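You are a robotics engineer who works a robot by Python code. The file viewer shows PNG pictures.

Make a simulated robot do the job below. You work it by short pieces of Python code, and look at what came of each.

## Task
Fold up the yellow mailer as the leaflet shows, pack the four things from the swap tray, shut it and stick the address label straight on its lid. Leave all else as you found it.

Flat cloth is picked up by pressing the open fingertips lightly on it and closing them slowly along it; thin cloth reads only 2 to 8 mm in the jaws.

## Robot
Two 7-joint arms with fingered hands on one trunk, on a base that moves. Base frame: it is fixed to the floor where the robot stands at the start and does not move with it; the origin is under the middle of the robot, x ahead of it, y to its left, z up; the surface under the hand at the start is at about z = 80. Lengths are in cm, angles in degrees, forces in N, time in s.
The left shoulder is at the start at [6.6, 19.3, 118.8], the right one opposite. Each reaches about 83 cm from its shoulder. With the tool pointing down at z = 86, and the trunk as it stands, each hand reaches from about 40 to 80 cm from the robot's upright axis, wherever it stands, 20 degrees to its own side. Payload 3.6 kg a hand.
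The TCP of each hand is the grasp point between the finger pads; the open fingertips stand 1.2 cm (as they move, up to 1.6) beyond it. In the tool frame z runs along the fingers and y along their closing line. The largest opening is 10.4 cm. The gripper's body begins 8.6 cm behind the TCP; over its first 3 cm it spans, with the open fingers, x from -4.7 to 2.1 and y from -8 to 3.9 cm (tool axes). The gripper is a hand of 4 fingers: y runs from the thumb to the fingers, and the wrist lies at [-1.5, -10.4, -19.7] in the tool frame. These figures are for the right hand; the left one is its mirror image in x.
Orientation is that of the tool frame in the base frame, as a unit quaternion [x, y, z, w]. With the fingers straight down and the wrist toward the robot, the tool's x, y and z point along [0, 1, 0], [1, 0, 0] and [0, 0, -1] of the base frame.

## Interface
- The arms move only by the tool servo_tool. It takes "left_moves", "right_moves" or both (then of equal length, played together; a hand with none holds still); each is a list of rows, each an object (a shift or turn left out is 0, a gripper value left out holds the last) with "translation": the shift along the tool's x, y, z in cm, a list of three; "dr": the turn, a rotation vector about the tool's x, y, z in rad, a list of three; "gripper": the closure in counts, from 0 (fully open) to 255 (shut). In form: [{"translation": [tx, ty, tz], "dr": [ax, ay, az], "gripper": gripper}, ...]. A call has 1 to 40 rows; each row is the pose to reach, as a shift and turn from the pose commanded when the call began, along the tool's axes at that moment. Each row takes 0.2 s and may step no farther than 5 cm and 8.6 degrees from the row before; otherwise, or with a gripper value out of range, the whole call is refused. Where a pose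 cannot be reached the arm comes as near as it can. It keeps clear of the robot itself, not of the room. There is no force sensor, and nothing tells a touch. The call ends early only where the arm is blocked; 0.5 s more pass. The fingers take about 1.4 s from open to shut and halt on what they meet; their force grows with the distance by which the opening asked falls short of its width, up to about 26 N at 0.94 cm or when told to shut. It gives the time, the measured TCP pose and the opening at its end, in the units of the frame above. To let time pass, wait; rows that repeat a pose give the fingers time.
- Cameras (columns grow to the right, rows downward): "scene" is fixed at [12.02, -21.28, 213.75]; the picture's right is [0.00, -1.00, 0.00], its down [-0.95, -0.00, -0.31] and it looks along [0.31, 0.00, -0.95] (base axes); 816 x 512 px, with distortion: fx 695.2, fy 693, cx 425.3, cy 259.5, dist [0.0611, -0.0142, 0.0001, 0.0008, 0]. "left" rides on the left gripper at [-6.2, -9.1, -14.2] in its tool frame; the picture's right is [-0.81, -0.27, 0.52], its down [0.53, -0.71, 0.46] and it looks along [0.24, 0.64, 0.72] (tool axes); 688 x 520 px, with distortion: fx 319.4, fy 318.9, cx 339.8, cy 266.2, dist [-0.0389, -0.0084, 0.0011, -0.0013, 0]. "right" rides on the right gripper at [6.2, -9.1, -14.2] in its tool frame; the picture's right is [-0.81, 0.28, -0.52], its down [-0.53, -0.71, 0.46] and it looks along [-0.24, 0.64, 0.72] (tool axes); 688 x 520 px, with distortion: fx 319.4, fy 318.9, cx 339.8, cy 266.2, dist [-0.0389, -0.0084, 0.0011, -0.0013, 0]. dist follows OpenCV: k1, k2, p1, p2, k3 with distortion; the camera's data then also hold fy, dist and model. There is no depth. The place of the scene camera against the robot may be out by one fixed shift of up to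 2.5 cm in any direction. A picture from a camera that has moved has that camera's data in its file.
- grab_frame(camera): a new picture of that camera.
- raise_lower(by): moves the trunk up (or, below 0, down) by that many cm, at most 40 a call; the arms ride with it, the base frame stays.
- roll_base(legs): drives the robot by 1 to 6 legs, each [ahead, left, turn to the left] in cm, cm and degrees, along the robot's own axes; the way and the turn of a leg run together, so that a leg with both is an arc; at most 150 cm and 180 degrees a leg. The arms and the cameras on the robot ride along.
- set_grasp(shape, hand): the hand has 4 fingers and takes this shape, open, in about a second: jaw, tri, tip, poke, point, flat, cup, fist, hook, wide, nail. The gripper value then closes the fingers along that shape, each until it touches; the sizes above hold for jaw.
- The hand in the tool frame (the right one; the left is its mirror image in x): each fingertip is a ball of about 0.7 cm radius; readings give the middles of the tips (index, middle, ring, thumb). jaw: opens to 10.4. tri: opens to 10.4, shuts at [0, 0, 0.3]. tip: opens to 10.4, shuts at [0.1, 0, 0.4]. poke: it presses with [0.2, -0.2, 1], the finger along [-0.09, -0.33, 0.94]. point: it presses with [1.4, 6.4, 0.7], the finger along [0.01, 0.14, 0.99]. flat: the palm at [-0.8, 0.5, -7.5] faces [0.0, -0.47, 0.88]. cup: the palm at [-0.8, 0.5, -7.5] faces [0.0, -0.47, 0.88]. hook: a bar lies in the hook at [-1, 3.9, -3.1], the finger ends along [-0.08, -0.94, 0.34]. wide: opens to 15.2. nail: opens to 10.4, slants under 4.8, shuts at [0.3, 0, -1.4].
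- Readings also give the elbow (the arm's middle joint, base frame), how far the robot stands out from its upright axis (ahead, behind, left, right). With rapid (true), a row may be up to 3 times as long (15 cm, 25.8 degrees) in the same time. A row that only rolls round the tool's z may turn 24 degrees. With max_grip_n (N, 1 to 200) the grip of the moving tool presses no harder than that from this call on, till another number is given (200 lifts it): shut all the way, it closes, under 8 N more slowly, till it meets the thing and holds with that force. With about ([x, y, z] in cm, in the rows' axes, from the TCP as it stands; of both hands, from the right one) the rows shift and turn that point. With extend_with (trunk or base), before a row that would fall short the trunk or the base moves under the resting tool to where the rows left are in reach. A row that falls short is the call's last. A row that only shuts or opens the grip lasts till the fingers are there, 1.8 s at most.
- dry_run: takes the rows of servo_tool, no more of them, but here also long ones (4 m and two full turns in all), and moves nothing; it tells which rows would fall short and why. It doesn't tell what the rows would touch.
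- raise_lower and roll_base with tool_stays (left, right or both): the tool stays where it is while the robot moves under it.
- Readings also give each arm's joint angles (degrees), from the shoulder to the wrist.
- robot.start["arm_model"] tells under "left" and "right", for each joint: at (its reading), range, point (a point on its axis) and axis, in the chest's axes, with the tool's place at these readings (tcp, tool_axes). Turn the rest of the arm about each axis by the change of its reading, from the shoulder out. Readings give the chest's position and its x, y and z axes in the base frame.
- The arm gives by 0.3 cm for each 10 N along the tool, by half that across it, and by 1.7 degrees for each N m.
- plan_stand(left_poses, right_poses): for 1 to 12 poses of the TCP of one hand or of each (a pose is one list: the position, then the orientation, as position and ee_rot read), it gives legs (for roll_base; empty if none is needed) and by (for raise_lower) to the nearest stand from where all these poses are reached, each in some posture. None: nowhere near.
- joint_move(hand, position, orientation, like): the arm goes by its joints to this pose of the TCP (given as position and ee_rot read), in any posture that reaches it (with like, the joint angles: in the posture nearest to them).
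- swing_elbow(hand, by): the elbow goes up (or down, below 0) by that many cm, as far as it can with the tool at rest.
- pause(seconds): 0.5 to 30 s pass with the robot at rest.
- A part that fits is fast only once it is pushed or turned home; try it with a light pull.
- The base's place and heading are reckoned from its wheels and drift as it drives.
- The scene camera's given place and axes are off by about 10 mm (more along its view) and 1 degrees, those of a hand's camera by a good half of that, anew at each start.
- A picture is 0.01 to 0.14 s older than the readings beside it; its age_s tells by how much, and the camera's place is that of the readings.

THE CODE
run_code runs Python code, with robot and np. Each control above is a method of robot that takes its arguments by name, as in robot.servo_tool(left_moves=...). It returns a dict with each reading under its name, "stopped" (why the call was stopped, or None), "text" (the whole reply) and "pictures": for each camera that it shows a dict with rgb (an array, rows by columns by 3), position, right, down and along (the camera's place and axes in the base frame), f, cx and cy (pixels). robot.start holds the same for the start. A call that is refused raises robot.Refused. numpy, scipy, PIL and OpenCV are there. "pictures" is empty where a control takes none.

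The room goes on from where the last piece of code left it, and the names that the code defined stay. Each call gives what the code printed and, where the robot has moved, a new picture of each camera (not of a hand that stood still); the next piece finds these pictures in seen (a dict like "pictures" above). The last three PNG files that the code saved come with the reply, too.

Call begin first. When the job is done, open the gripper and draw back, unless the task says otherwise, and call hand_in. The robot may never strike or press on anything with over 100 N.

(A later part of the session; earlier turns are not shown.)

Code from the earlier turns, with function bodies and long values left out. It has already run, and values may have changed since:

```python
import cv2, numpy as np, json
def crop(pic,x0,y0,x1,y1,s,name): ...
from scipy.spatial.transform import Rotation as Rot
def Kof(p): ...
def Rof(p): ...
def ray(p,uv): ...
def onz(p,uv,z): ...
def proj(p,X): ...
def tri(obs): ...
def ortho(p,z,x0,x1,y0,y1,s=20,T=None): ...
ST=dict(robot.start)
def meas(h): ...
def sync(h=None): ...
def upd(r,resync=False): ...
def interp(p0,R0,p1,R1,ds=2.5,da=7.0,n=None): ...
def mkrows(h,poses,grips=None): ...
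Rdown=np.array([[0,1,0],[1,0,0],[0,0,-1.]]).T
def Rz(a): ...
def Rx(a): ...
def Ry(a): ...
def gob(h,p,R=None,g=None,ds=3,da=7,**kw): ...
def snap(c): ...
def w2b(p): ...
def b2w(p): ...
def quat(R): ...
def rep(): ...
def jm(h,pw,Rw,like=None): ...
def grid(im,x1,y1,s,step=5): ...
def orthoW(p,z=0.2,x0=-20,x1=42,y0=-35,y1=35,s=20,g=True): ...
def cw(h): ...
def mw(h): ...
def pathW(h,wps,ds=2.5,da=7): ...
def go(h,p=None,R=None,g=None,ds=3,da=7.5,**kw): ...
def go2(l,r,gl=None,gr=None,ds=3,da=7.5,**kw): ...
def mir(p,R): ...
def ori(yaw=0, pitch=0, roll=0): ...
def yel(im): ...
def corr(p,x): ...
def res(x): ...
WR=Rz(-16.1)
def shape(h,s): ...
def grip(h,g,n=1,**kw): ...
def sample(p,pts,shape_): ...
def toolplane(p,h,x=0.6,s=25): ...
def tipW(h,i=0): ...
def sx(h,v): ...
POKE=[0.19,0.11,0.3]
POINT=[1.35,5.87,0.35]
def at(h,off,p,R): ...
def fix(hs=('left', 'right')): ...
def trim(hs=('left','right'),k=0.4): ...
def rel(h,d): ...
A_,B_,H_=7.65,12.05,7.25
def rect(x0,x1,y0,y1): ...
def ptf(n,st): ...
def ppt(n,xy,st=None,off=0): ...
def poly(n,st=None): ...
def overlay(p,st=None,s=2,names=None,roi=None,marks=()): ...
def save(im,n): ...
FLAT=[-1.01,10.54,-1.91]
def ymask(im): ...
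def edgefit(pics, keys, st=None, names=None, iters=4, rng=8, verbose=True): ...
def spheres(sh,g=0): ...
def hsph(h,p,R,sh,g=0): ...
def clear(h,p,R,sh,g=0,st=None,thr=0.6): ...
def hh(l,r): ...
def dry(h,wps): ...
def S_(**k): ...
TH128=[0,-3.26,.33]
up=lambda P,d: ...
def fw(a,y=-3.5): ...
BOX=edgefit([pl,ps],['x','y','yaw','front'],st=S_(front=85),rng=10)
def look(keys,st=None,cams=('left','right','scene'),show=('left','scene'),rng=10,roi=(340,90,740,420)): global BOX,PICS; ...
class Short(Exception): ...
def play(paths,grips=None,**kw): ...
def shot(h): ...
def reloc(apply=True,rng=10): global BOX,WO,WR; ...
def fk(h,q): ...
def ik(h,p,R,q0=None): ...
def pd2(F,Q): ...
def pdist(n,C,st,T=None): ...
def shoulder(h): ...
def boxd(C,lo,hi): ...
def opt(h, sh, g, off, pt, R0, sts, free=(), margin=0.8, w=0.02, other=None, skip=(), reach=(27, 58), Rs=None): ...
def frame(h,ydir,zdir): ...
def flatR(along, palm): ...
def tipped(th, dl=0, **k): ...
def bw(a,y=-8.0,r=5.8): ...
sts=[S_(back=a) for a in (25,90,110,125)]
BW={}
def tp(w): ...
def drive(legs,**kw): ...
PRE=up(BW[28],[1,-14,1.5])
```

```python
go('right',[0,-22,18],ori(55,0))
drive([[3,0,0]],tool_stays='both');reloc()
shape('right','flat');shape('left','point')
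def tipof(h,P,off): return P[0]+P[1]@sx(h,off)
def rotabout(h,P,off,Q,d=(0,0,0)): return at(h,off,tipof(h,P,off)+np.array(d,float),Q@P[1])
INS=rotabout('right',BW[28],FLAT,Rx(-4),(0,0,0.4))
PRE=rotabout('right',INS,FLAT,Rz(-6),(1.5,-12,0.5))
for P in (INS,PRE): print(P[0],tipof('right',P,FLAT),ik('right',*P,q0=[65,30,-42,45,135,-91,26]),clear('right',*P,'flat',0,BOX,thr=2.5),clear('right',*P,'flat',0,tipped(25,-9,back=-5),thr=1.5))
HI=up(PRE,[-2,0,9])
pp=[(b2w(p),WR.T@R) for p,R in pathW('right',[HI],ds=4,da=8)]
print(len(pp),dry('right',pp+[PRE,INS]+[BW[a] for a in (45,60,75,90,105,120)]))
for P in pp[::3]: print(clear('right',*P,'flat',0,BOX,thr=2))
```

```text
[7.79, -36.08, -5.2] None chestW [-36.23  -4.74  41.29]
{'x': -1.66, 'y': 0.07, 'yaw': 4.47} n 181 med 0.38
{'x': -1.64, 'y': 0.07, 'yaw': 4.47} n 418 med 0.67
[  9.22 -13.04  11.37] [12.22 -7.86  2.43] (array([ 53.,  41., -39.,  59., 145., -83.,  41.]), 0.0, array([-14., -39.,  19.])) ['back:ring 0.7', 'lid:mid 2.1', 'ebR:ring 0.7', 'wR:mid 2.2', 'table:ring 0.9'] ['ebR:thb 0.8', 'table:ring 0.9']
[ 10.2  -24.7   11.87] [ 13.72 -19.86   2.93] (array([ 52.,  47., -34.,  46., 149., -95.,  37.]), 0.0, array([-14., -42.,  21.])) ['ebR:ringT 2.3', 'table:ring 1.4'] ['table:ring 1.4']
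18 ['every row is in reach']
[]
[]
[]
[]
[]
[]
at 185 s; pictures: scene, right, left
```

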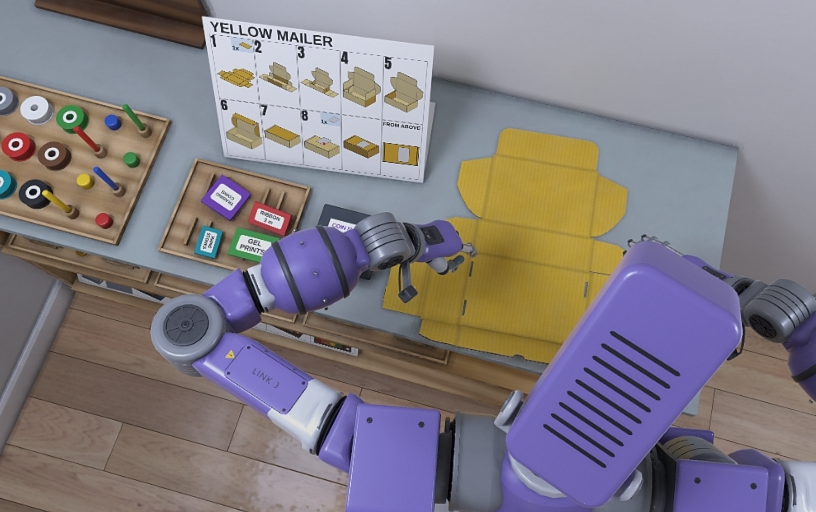

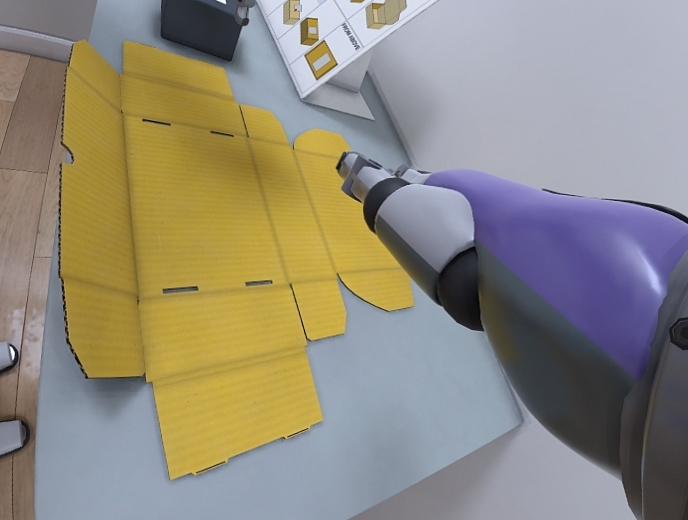

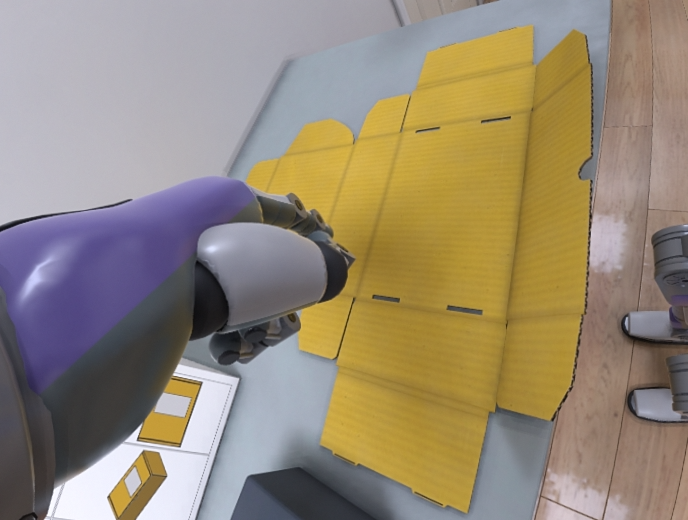

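```python
go('right',*HI);trim('right')
go('right',*up(PRE,[0,0,1.5]));trim('right');rep()
go('left',*up(tp(55),[1,0,5]));trim('left')
go('left',*tp(52));trim('left')
play({'left':pathW('left',[tp(w) for w in (45,35,25,15)],ds=0.7)});rep()
look(['x','y','yaw','z','pitch','front','back'],tipped(22,-8,back=-4),show=('left','right'),rng=14)
```

```text
left pW [-4.37 17.53 15.95] err [ 0.06 -0.04 -0.07] ang 0.1 w 9.61 q [112.  70. -94. 130.  81. -53.   6.] elbW [-30.  45.  39.]
right pW [ 10.25 -24.9   13.25] err [ 0.03 -0.12 -0.07] ang 0.1 w 0.02 q [ 50.  48. -30.  49. 146. -94.  41.] elbW [-15. -43.  21.]
left pW [-13.63   8.     1.5 ] err [ 0.02  0.01 -0.04] ang 0.5 w 0.0 q [  86.   63. -103.  123.  101.  -28.  -60.] elbW [-29.  43.  32.]
right pW [ 10.24 -24.9   13.3 ] err [ 0.02 -0.12 -0.02] ang 0.1 w 0.02 q [ 50.  48. -30.  50. 146. -94.  41.] elbW [-15. -43.  22.]
{'x': -2.62, 'y': 0.08, 'yaw': 4.68, 'z': 2.62, 'pitch': -20.02, 'front': 46.76, 'back': -26.6} n 450 med 1.47
at 195 s; pictures: scene, right, left, a.png, b.png
```

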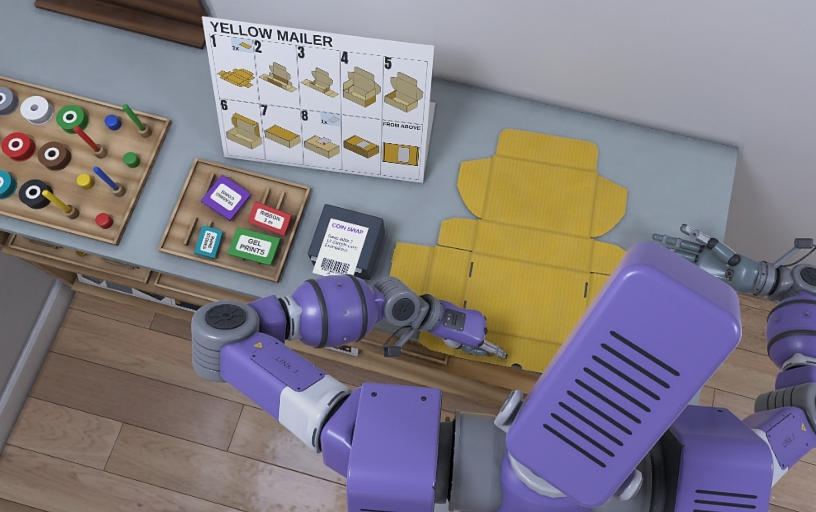

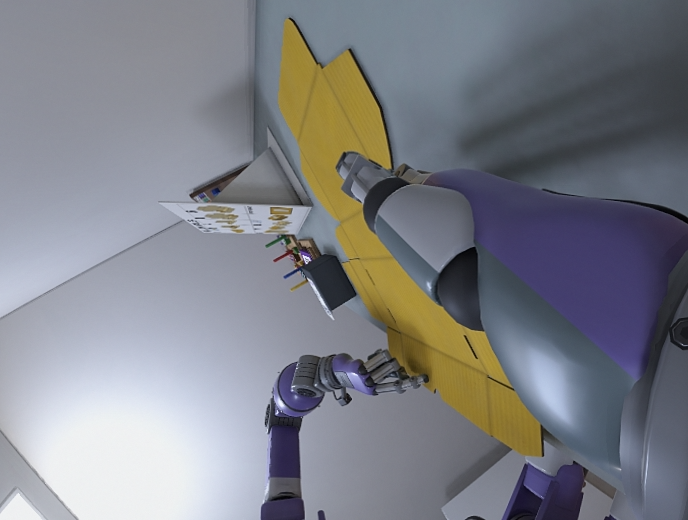

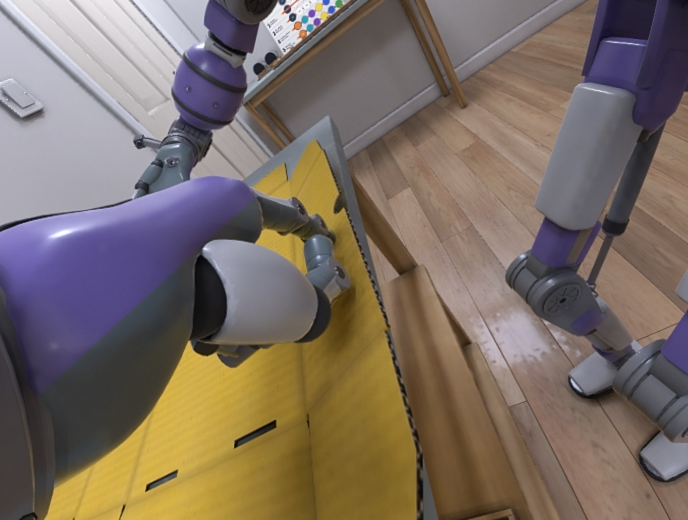

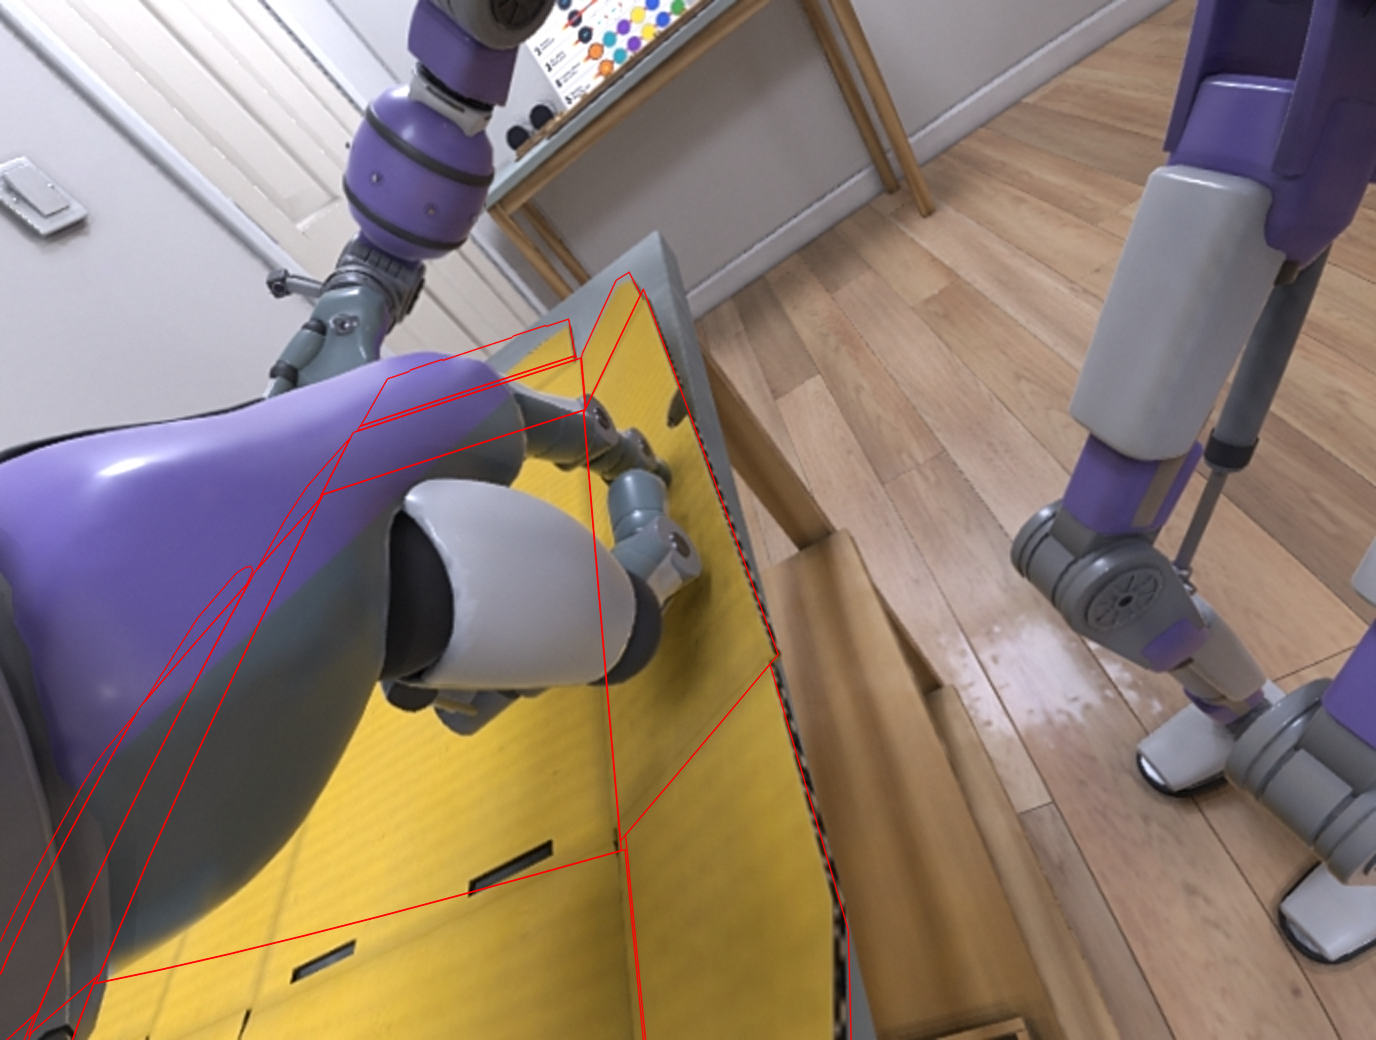

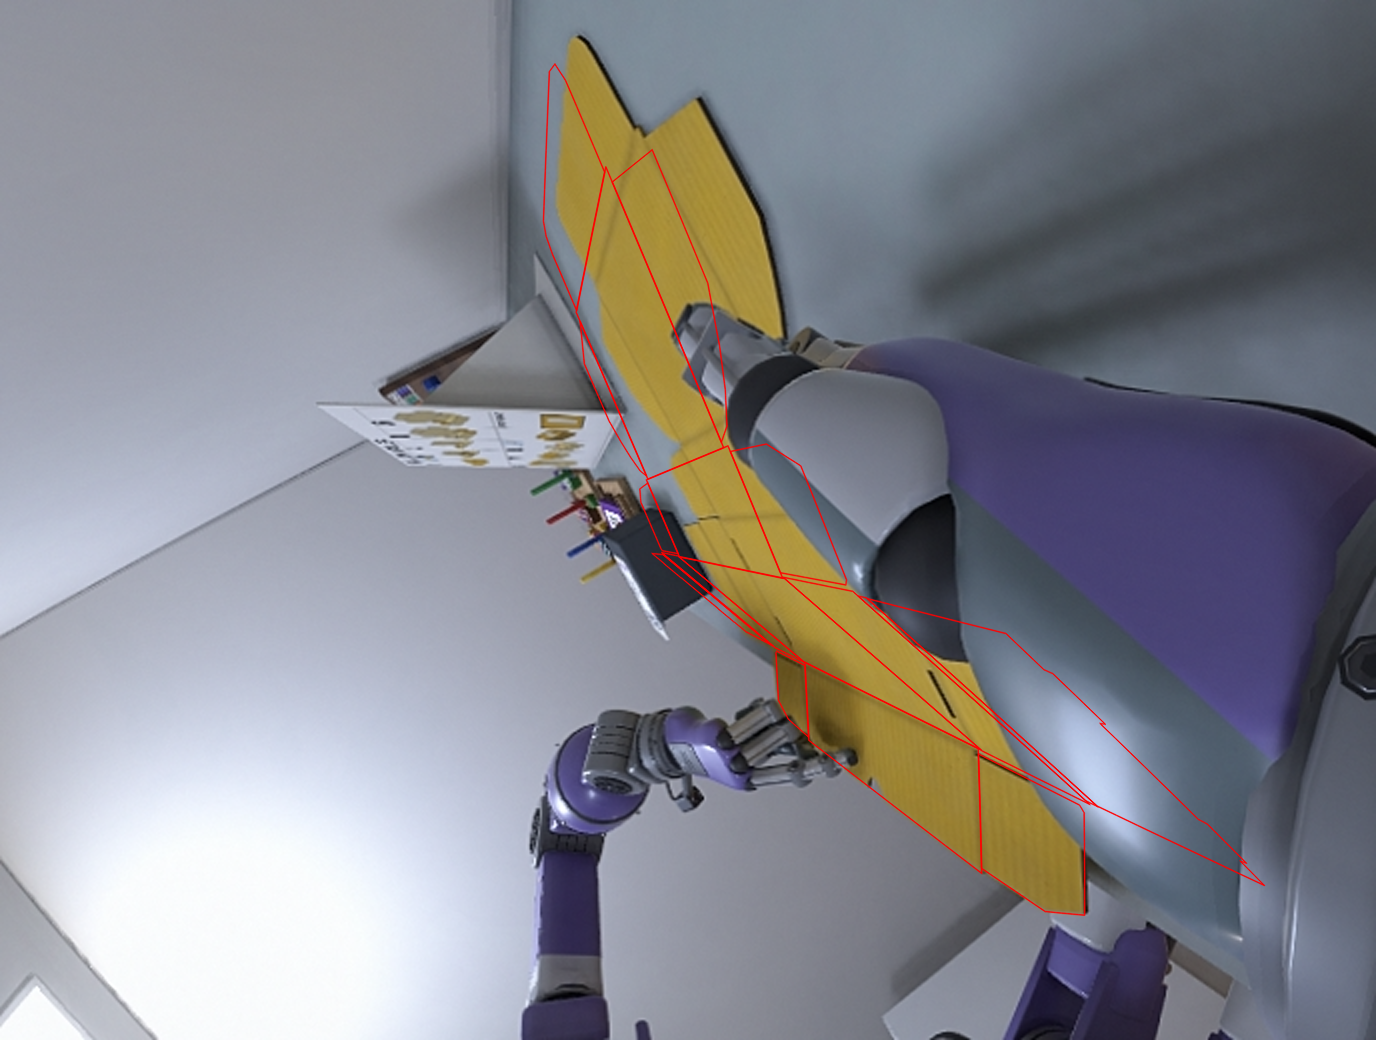

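```python
look(['x','y','yaw','front','z','pitch','back','lid'],dict(x=-1.9,y=0.1,yaw=4.5,front=25,z=0.3,pitch=-2,back=-2),show=('left','right'),rng=14)
print(tipW('left'),ST['left_fingertips'])
```

```text
{'x': -2.01, 'y': 0.02, 'yaw': 4.6, 'front': 25.43, 'z': 0.4, 'pitch': -1.12, 'back': -1.67, 'lid': -0.63} n 461 med 0.48
[-14.45   1.66   2.83] [[-1.42, 6.37, 0.03], [1.02, -0.67, -5.65], [2.56, -1.0, -6.25], [-1.78, 3.11, -2.72]]
at 195 s; pictures: a.png, b.png
```

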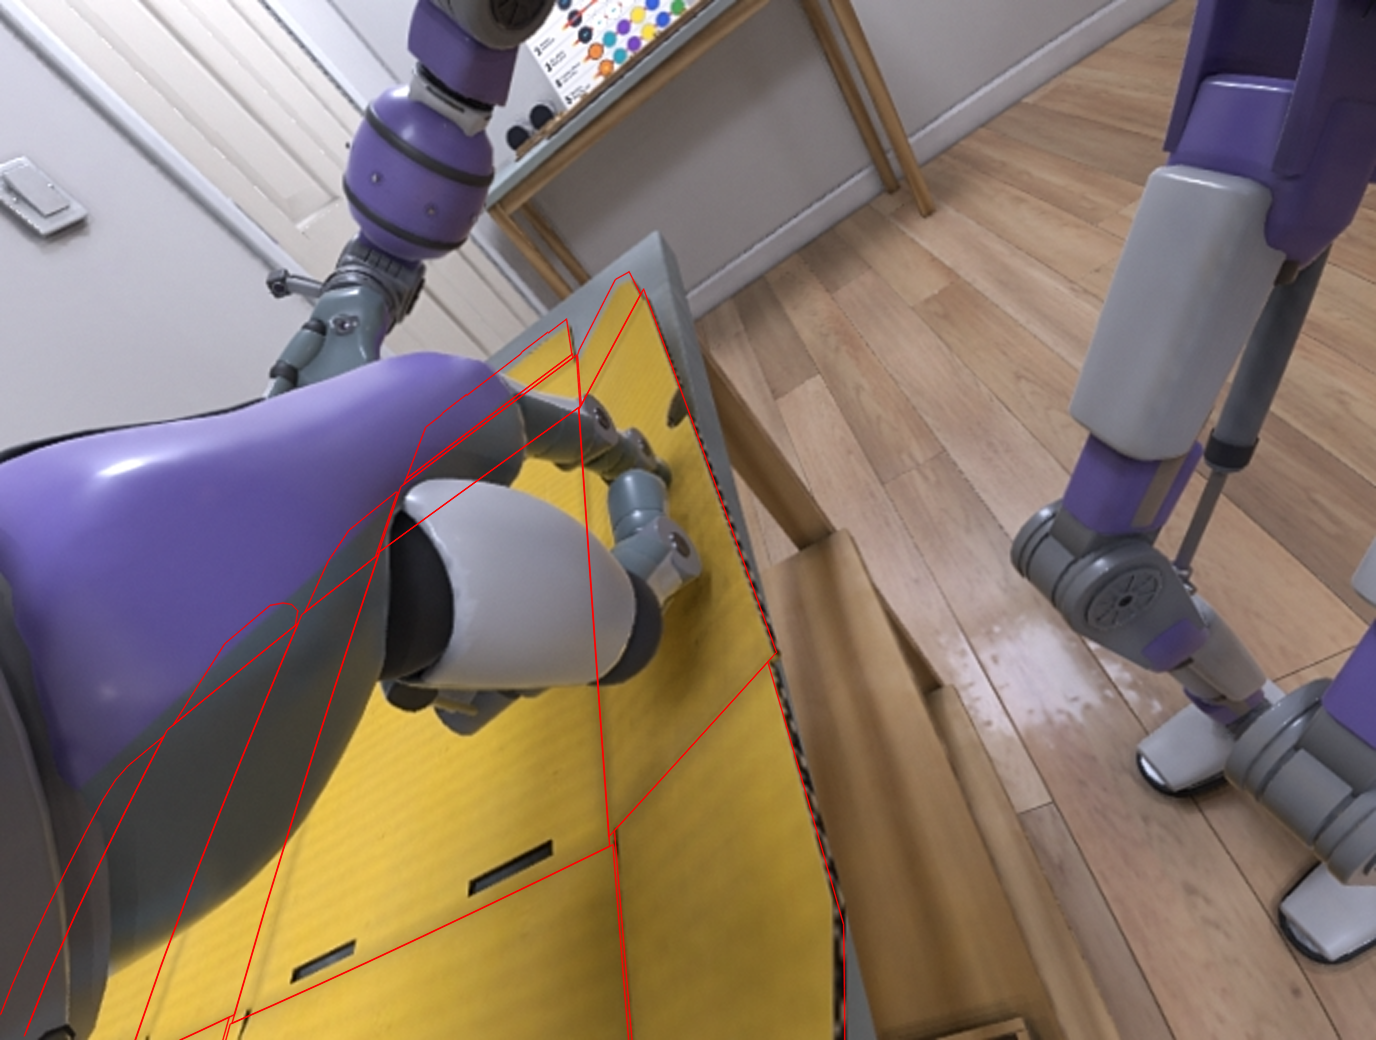

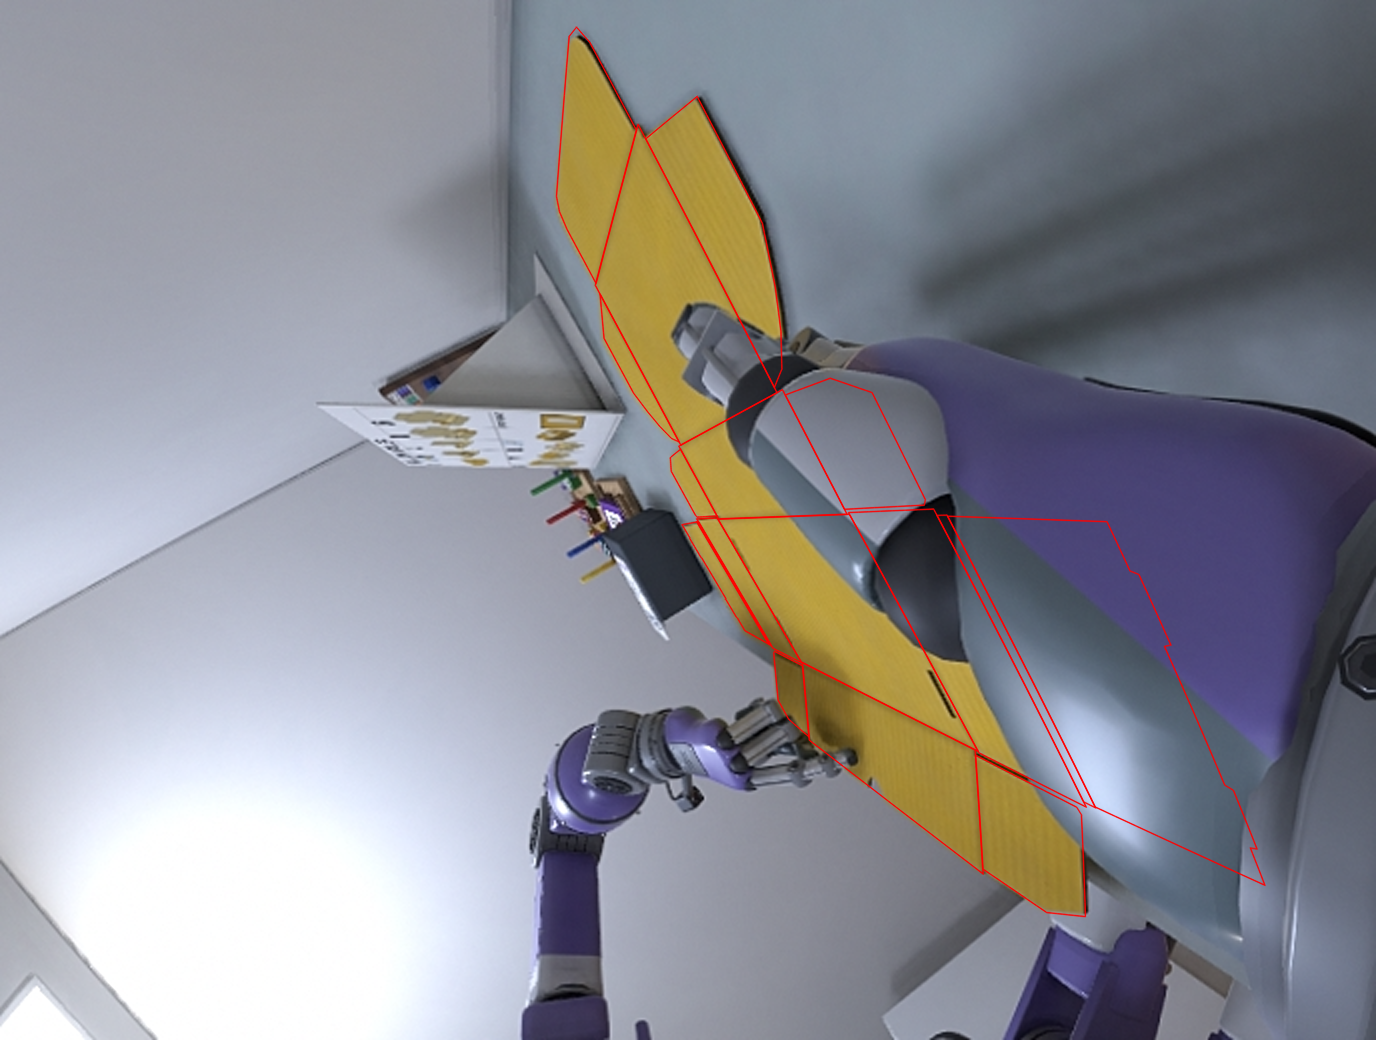

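```python
go('left',*up(cw('left'),[-0.4,0,-1.0]),ds=0.4)
look(['x','y','yaw','front','z','pitch','back','lid'],S_(front=20,z=0.8,pitch=-5,back=-5),show=(),rng=14)
go('left',*up(cw('left'),[-0.2,0,-0.8]),ds=0.4)
look(['x','y','yaw','front','z','pitch','back','lid'],S_(front=18,z=BOX['z']+.7,pitch=BOX['pitch']-5,back=BOX['back']-3),show=('left','right'),rng=14)
print(tipW('left'),ST['left_fingertips']);rep()
```

```text
{'x': -2.02, 'y': 0.05, 'yaw': 4.65, 'front': 16.22, 'z': 0.4, 'pitch': -1.81, 'back': -3.12, 'lid': 0.05} n 462 med 0.52
{'x': -2.02, 'y': 0.13, 'yaw': 4.44, 'front': 4.4, 'z': 0.43, 'pitch': -1.15, 'back': -1.92, 'lid': -0.69} n 472 med 0.54
[-14.97   1.75   1.01] [[-1.4, 6.26, 0.04], [1.02, -0.67, -5.65], [2.56, -1.0, -6.25], [-1.78, 3.11, -2.72]]
left pW [-14.14   7.98  -0.29] err [ 0.11 -0.01 -0.03] ang 0.4 w 0.0 q [  84.   62. -104.  121.  101.  -26.  -63.] elbW [-29.  43.  31.]
right pW [ 10.24 -24.91  13.3 ] err [ 0.01 -0.13 -0.02] ang 0.1 w 0.02 q [ 50.  48. -30.  50. 146. -94.  41.] elbW [-15. -43.  22.]
at 197 s; pictures: scene, left, a.png, b.png
```

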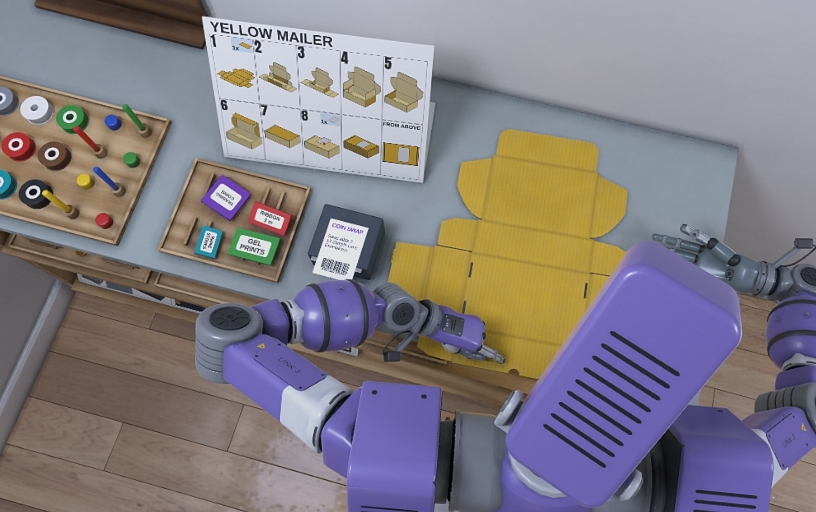

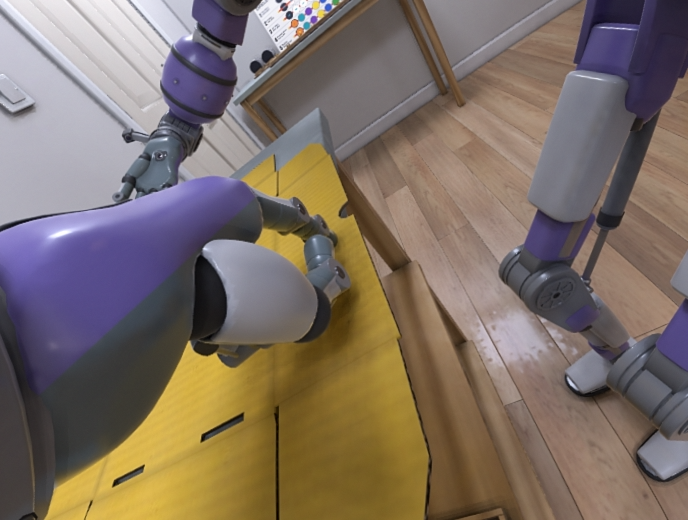

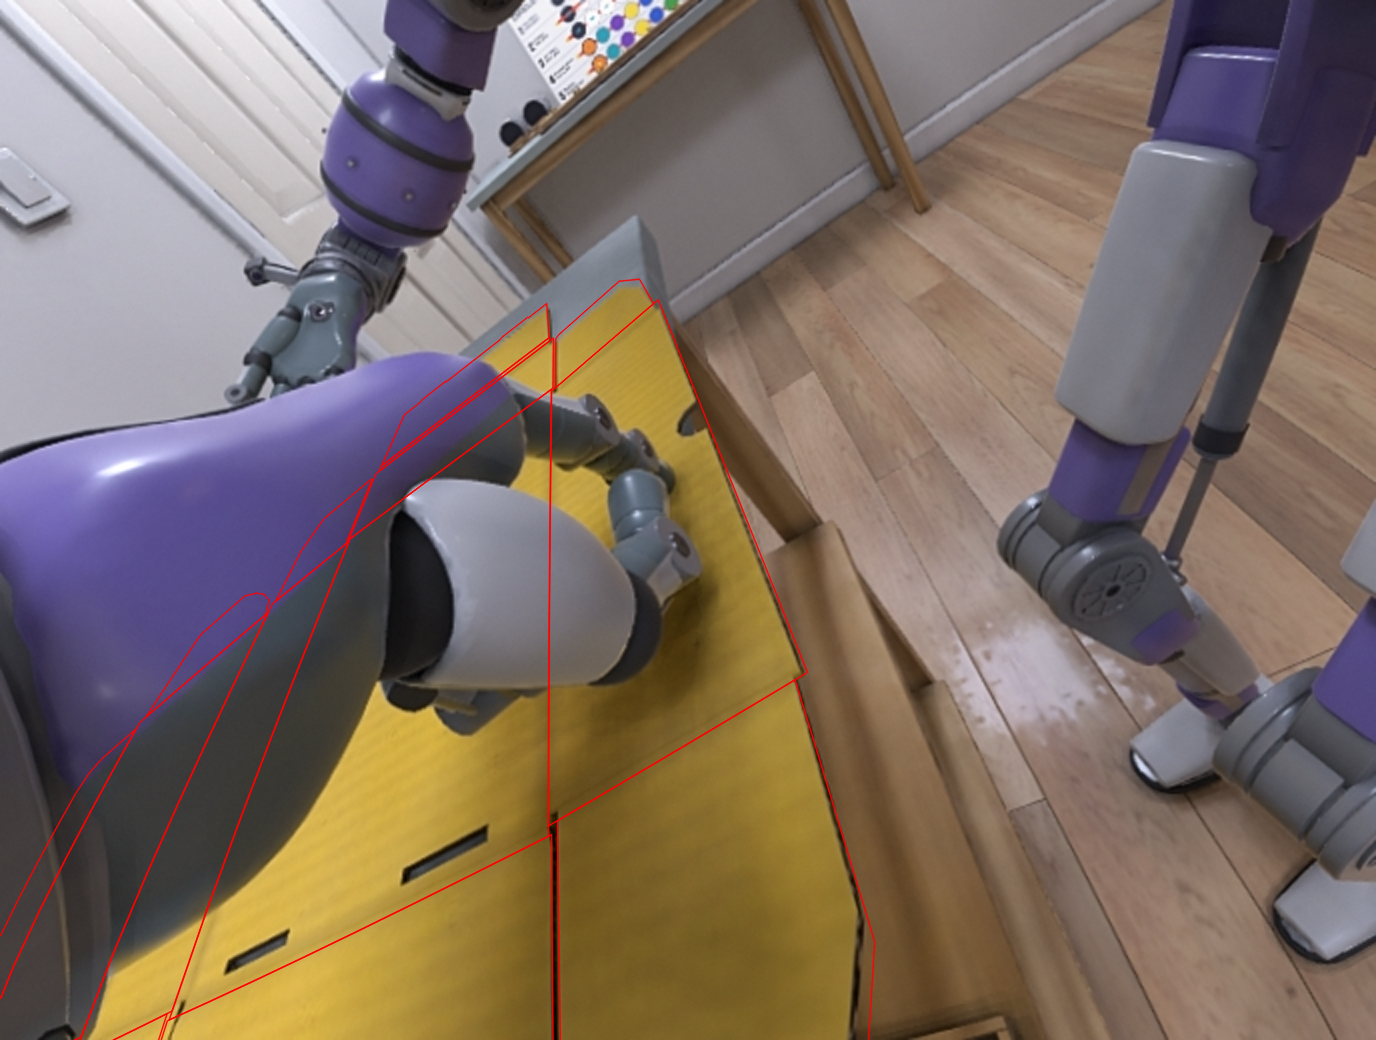

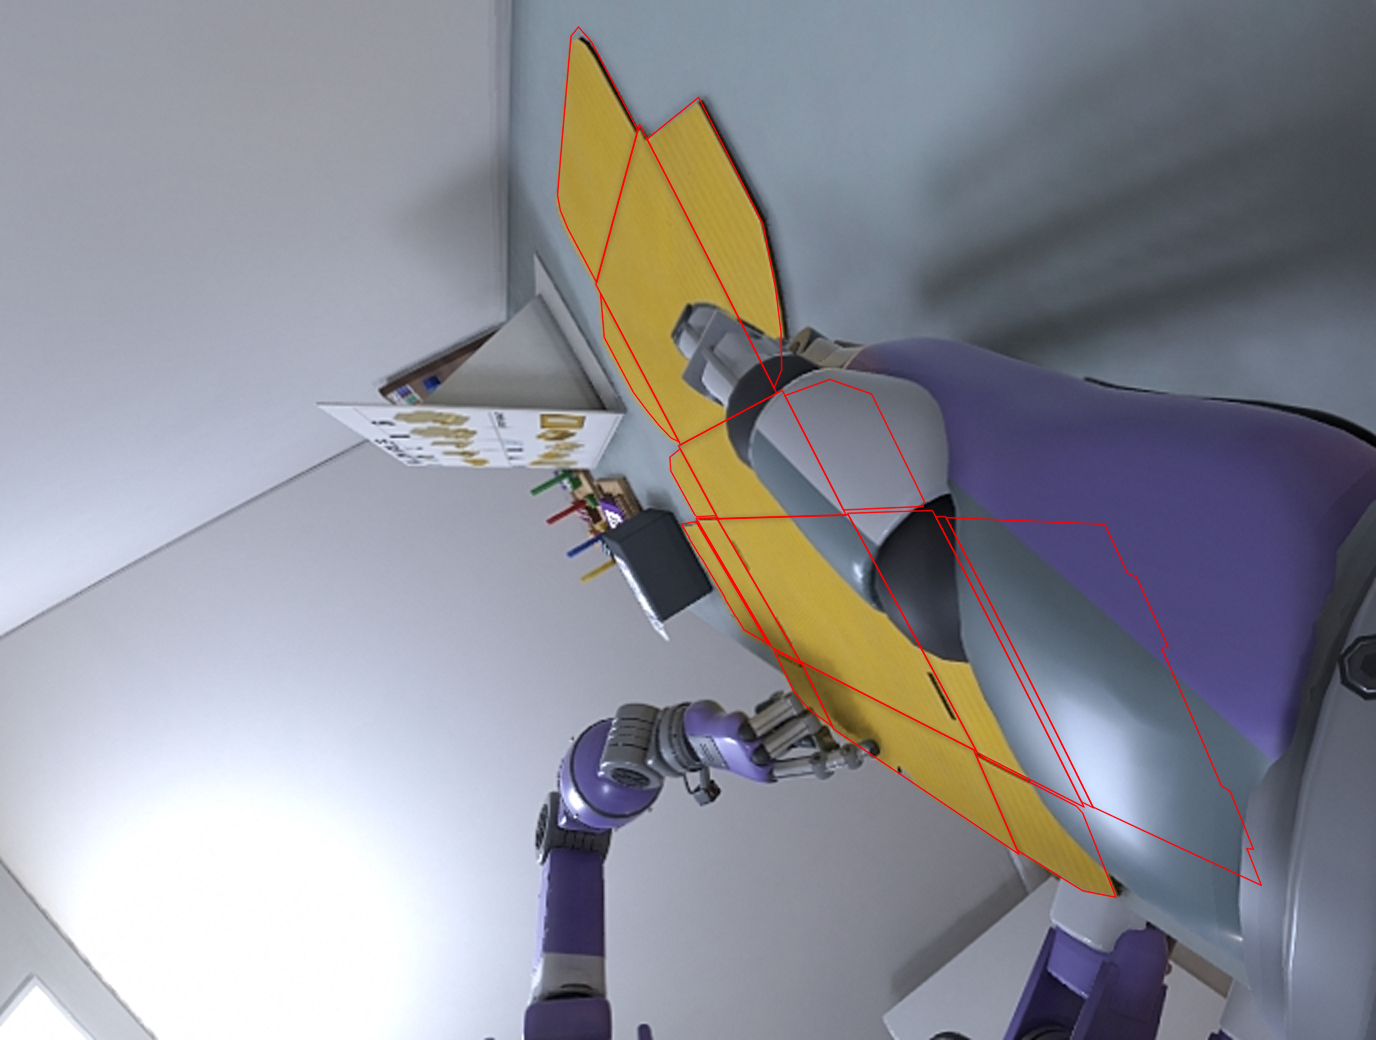

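```python
go('left',*up(cw('left'),[1,0,4]),ds=1)
go('left',[-4,16,14],ori(-55,0))
go('right',*HI)
go('right',[0,-22,18],ori(55,0))
shape('left','jaw');shape('right','jaw')
drive([[0,0,-10],[-10,4,0]],tool_stays='both')
go2(([-4,18,16],ori(-45,-5)),([-4,-18,16],ori(45,-5)));trim()
BOX=edgefit([shot('left'),shot('right')],['x','y','yaw','front'],dict(x=-2,y=0.1,yaw=4.5,front=28),rng=16,iters=6)
reloc();look(['x','y','yaw','front'],show=('left',))
```

```text
[-0.69, -29.61, -15.3] None chestW [-46.32  -1.65  41.39]
{'x': -2.12, 'y': 0.0, 'yaw': 4.17, 'front': 11.86} n 422 med 0.75
{'x': -1.95, 'y': 0.12, 'yaw': 4.42} n 172 med 0.6
{'x': -2.12, 'y': 0.01, 'yaw': 4.16} n 407 med 0.72
{'x': -1.94, 'y': 0.12, 'yaw': 4.42, 'front': 11.48} n 582 med 0.69
at 221 s; pictures: scene, right, left, a.png
```

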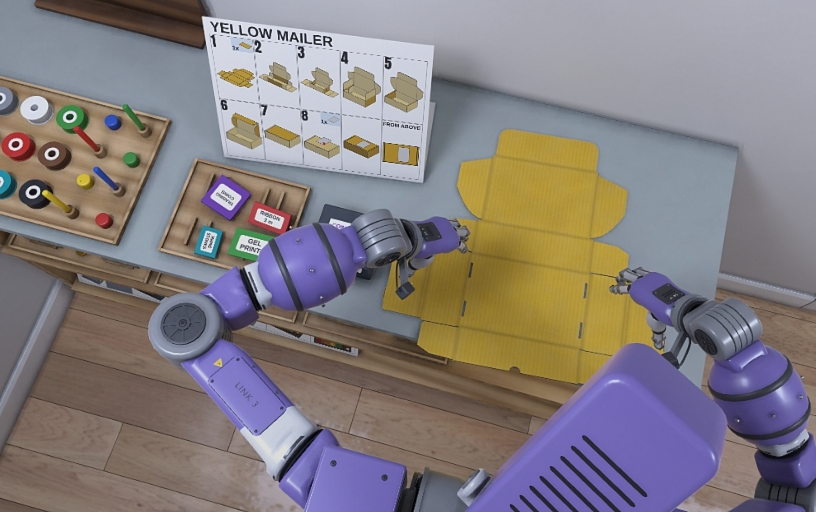

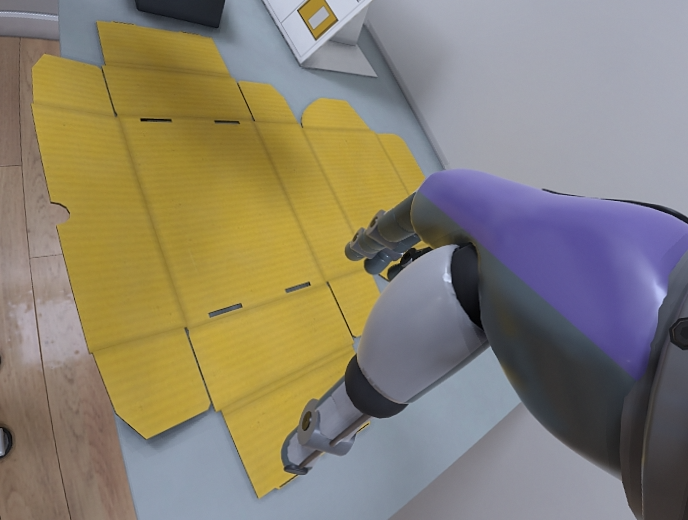

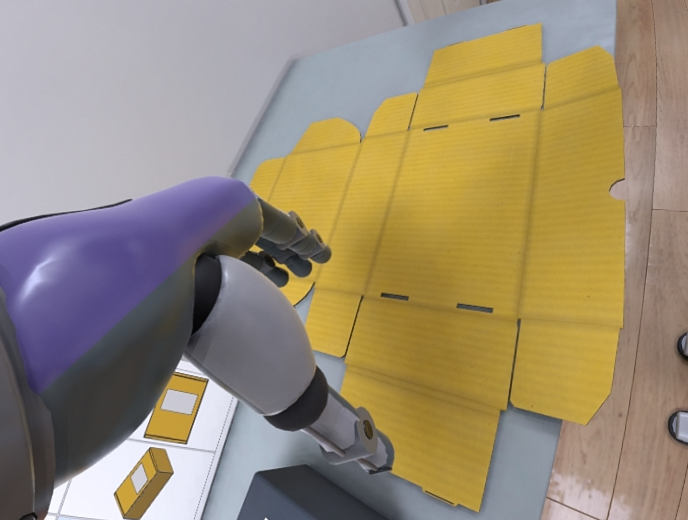

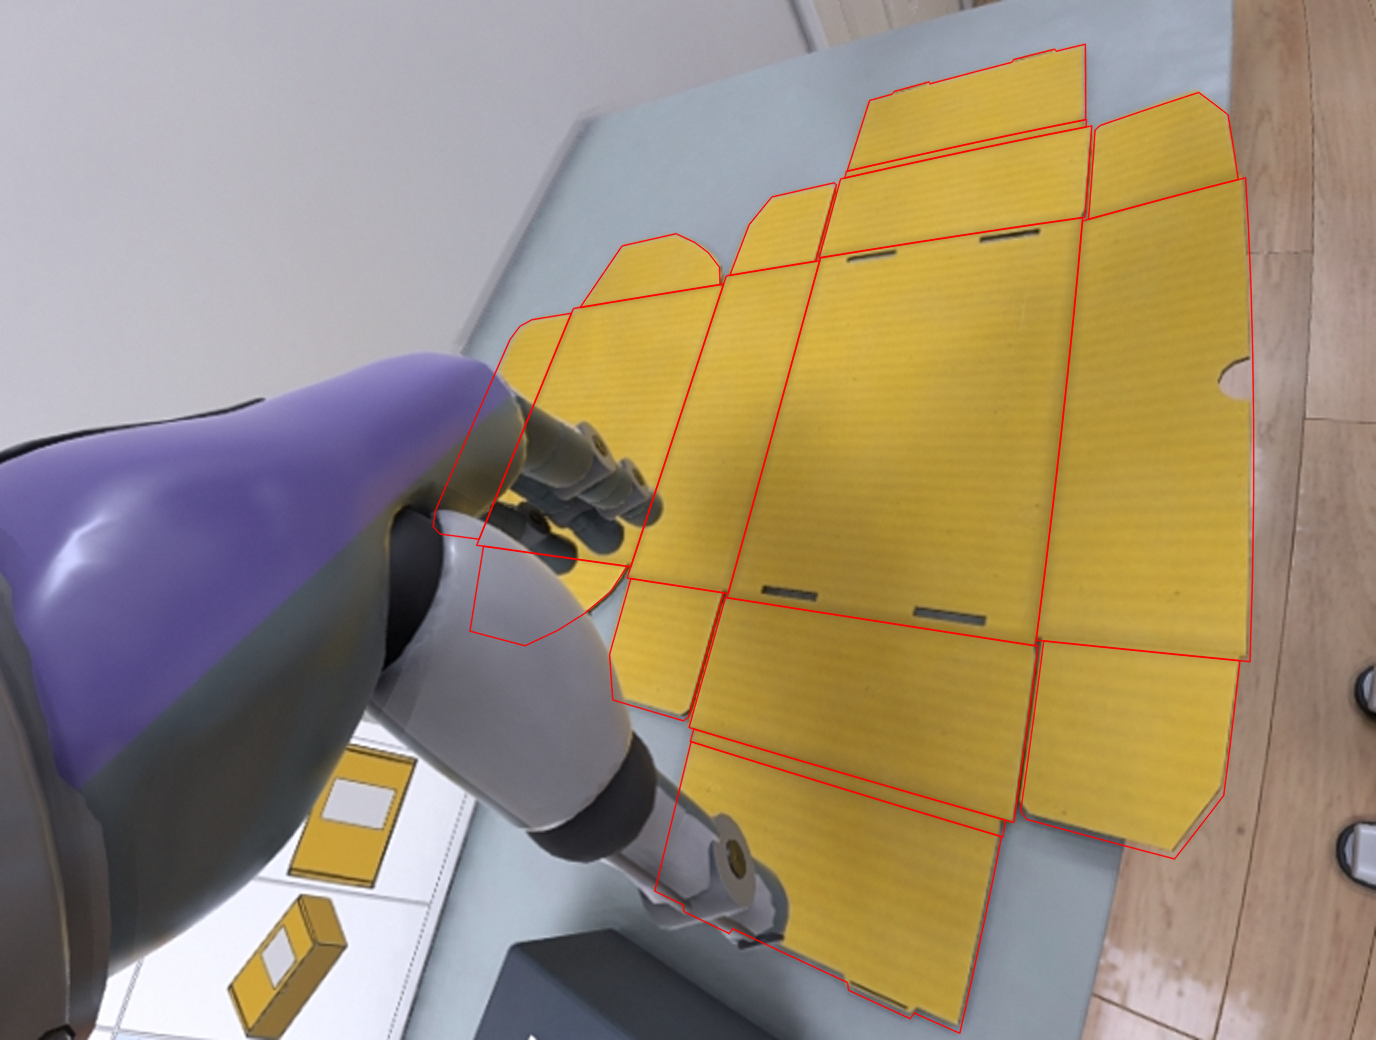

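```python
drive([[-8,0,0]],tool_stays='both');reloc()
shape('left','poke')
def ro(P): return P
Lh=at('left',POKE,ppt('base',(-4.4,2.0))+[0,0,.5],Ry(12)@ori(-70,22))
def fw(a,y=-3.3):
    st=S_(front=a);R=ori(20,np.interp(a,[0,45,120],[55,45,30]))
    return at('right',TH128,ppt('front',(-A_-np.interp(a,[0,60],[6.6,6.0]),y),st,off=-.95),R)
for a in [0,11,30,60,90]:
    P=fw(a);print(a,clear('right',*P,'jaw',128,S_(front=max(a,11))),clear('left',*Lh,'poke',0,S_(front=a)),hh((*Lh,'poke',0),(*P,'jaw',128)))
A0=up(fw(2),[-3,0,0.3]);A1=up(A0,[0,0,6])
print(dry('right',[([-10,-12,10],ori(30,30)),A1,A0,fw(2),fw(45),fw(90)]))
```

```text
[-8.27, -27.51, -15.2] None chestW [-54.    -1.81  41.25]
{'x': -1.92, 'y': 0.12, 'yaw': 4.48} n 201 med 0.58
{'x': -2.08, 'y': 0.21, 'yaw': 4.57} n 412 med 0.93
0 ['table:thbT 0.1'] ['base:idxT -0.3', 'table:idxT -0.1'] idx-idxT 6.1
11 ['front:thb -0.1', 'table:thbT 0.2'] ['base:idxT -0.3', 'table:idxT -0.1'] idx-idxT 5.9
30 ['front:thb 0.1'] ['base:idxT -0.3', 'table:idxT -0.1'] idx-idxT 5.2
60 ['front:thbT 0.1'] ['base:idxT -0.3', 'table:idxT -0.1'] idx-idxT 3.3
90 ['front:thbT 0.1'] ['base:idxT -0.3', 'table:idxT -0.1'] idx-idxT 1.4
['every row is in reach']
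at 231 s; pictures: scene, left
```

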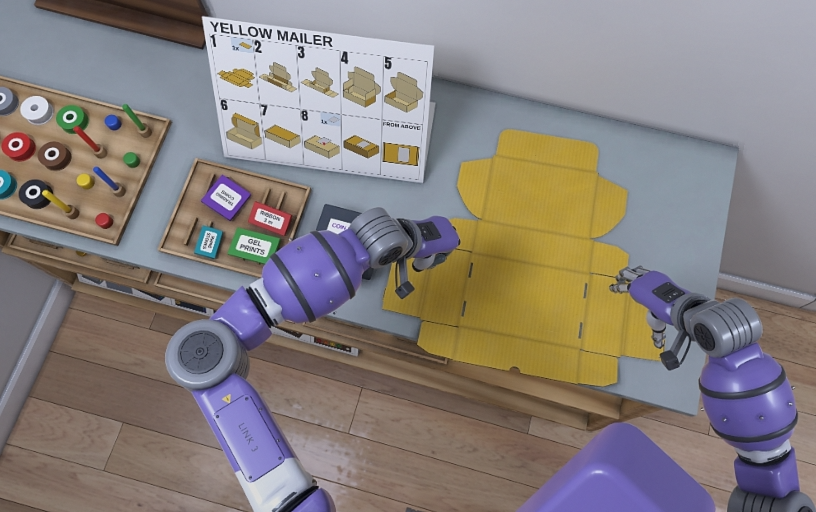

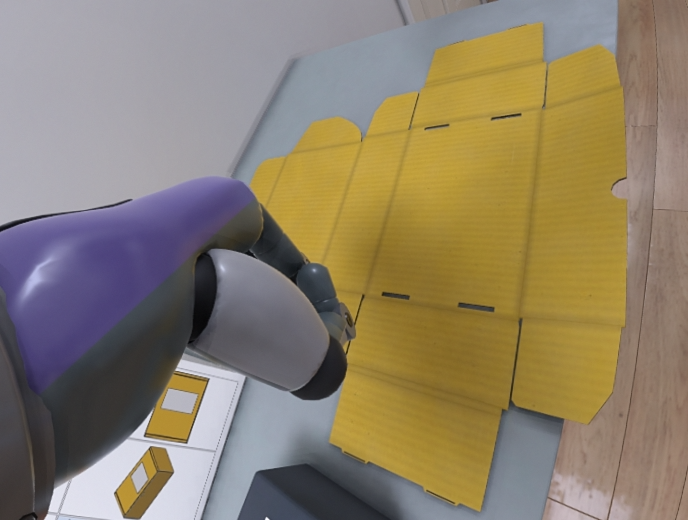

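```python
print(ST['left_fingertips'])
upd(robot.pause(seconds=1));print(ST['left_fingertips'])
go2(up(Lh,[0,0,5]),([-10,-12,10],ori(30,30)),gr=128);trim()
print(ST['left_fingertips'])
```

```text
[[-0.12, 0.37, 0.4], [0.91, -0.3, -4.48], [2.6, -0.62, -5.13], [-1.09, 0.0, -3.9]]
[[-0.2, -0.01, 0.28], [0.88, -0.38, -4.66], [2.48, -0.74, -5.58], [-0.6, -0.37, -4.08]]
[[-0.2, -0.01, 0.28], [0.88, -0.38, -4.66], [2.48, -0.74, -5.58], [-0.6, -0.37, -4.08]]
at 233 s; pictures: scene, right, left
```

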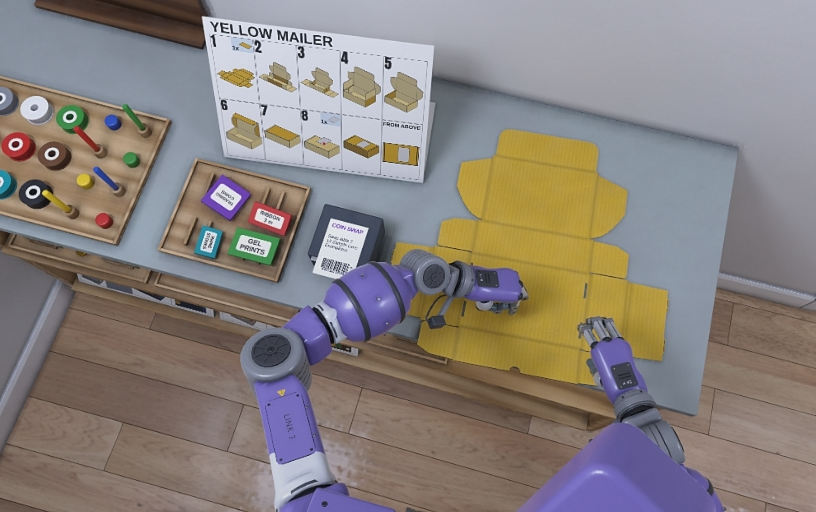

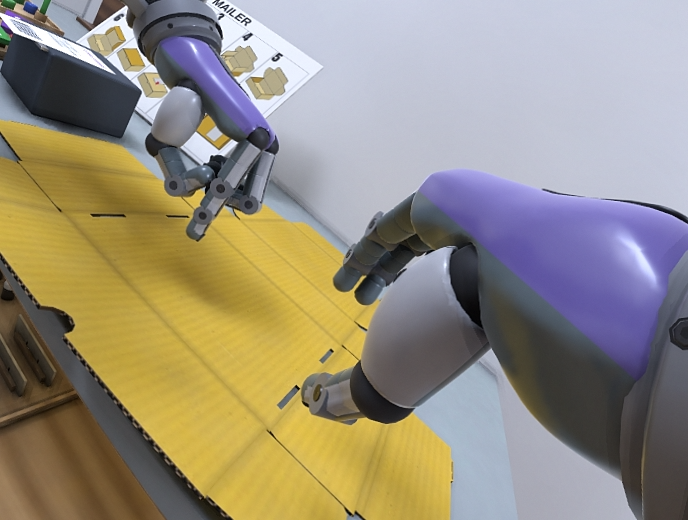

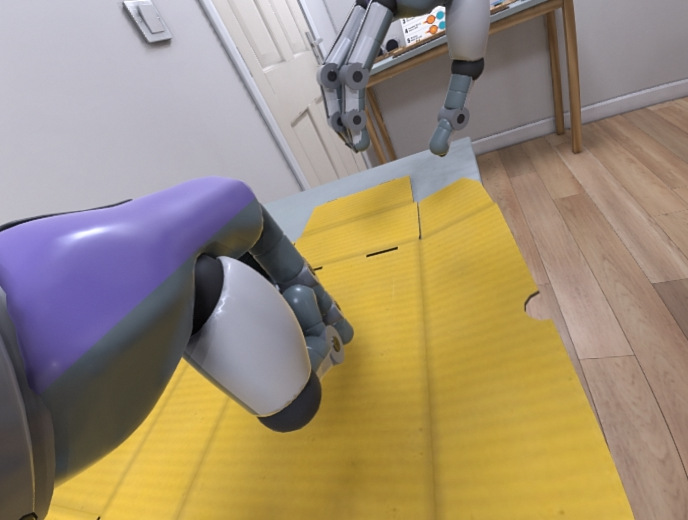

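```python
def shape(h,s):
    upd(robot.set_grasp(shape=s,hand=h));upd(robot.pause(seconds=0.5))
go2(up(Lh,[0,0,1.5]),A1);trim()
go('right',*A0);trim()
go2(Lh,up(fw(4),[-0.3,0,0]),ds=1);rep()
play({'right':pathW('right',[fw(a) for a in range(12,93,10)],ds=0.8,da=4)});rep()
look(['x','y','yaw','front'],S_(front=85),show=())
play({'right':pathW('right',[fw(70),fw(45),up(fw(35),[-1.5,0,0])],ds=1,da=4)})
look(['x','y','yaw','front'],S_(front=BOX['front']-28),show=('left',),rng=14)
```

```text
left pW [-6.27  2.05  1.19] err [0.04 0.01 0.33] ang 0.5 w 0.0 q [ 79.  36. -78.  76. 119. -39. -58.] elbW [-30.  34.  25.]
right pW [-14.69  -3.68   2.59] err [-0.05  0.04  0.1 ] ang 0.6 w 5.23 q [  2.   4. -18. 110. -13.   5.   8.] elbW [-62. -23.  11.]
left pW [-6.1   2.12  1.23] err [0.21 0.08 0.37] ang 0.4 w 0.0 q [ 79.  36. -78.  76. 119. -39. -58.] elbW [-30.  34.  25.]
right pW [-8.   -2.97  8.45] err [-0.28  0.02  0.1 ] ang 0.5 w 5.13 q [ 25.  12. -28. 120.  -8. -44.  18.] elbW [-49. -26.  10.]
{'x': -1.06, 'y': 0.22, 'yaw': 6.23, 'front': 78.65} n 659 med 0.37
{'x': -1.04, 'y': 0.26, 'yaw': 6.05, 'front': 47.99} n 532 med 0.72
at 243 s; pictures: scene, right, left, a.png
```

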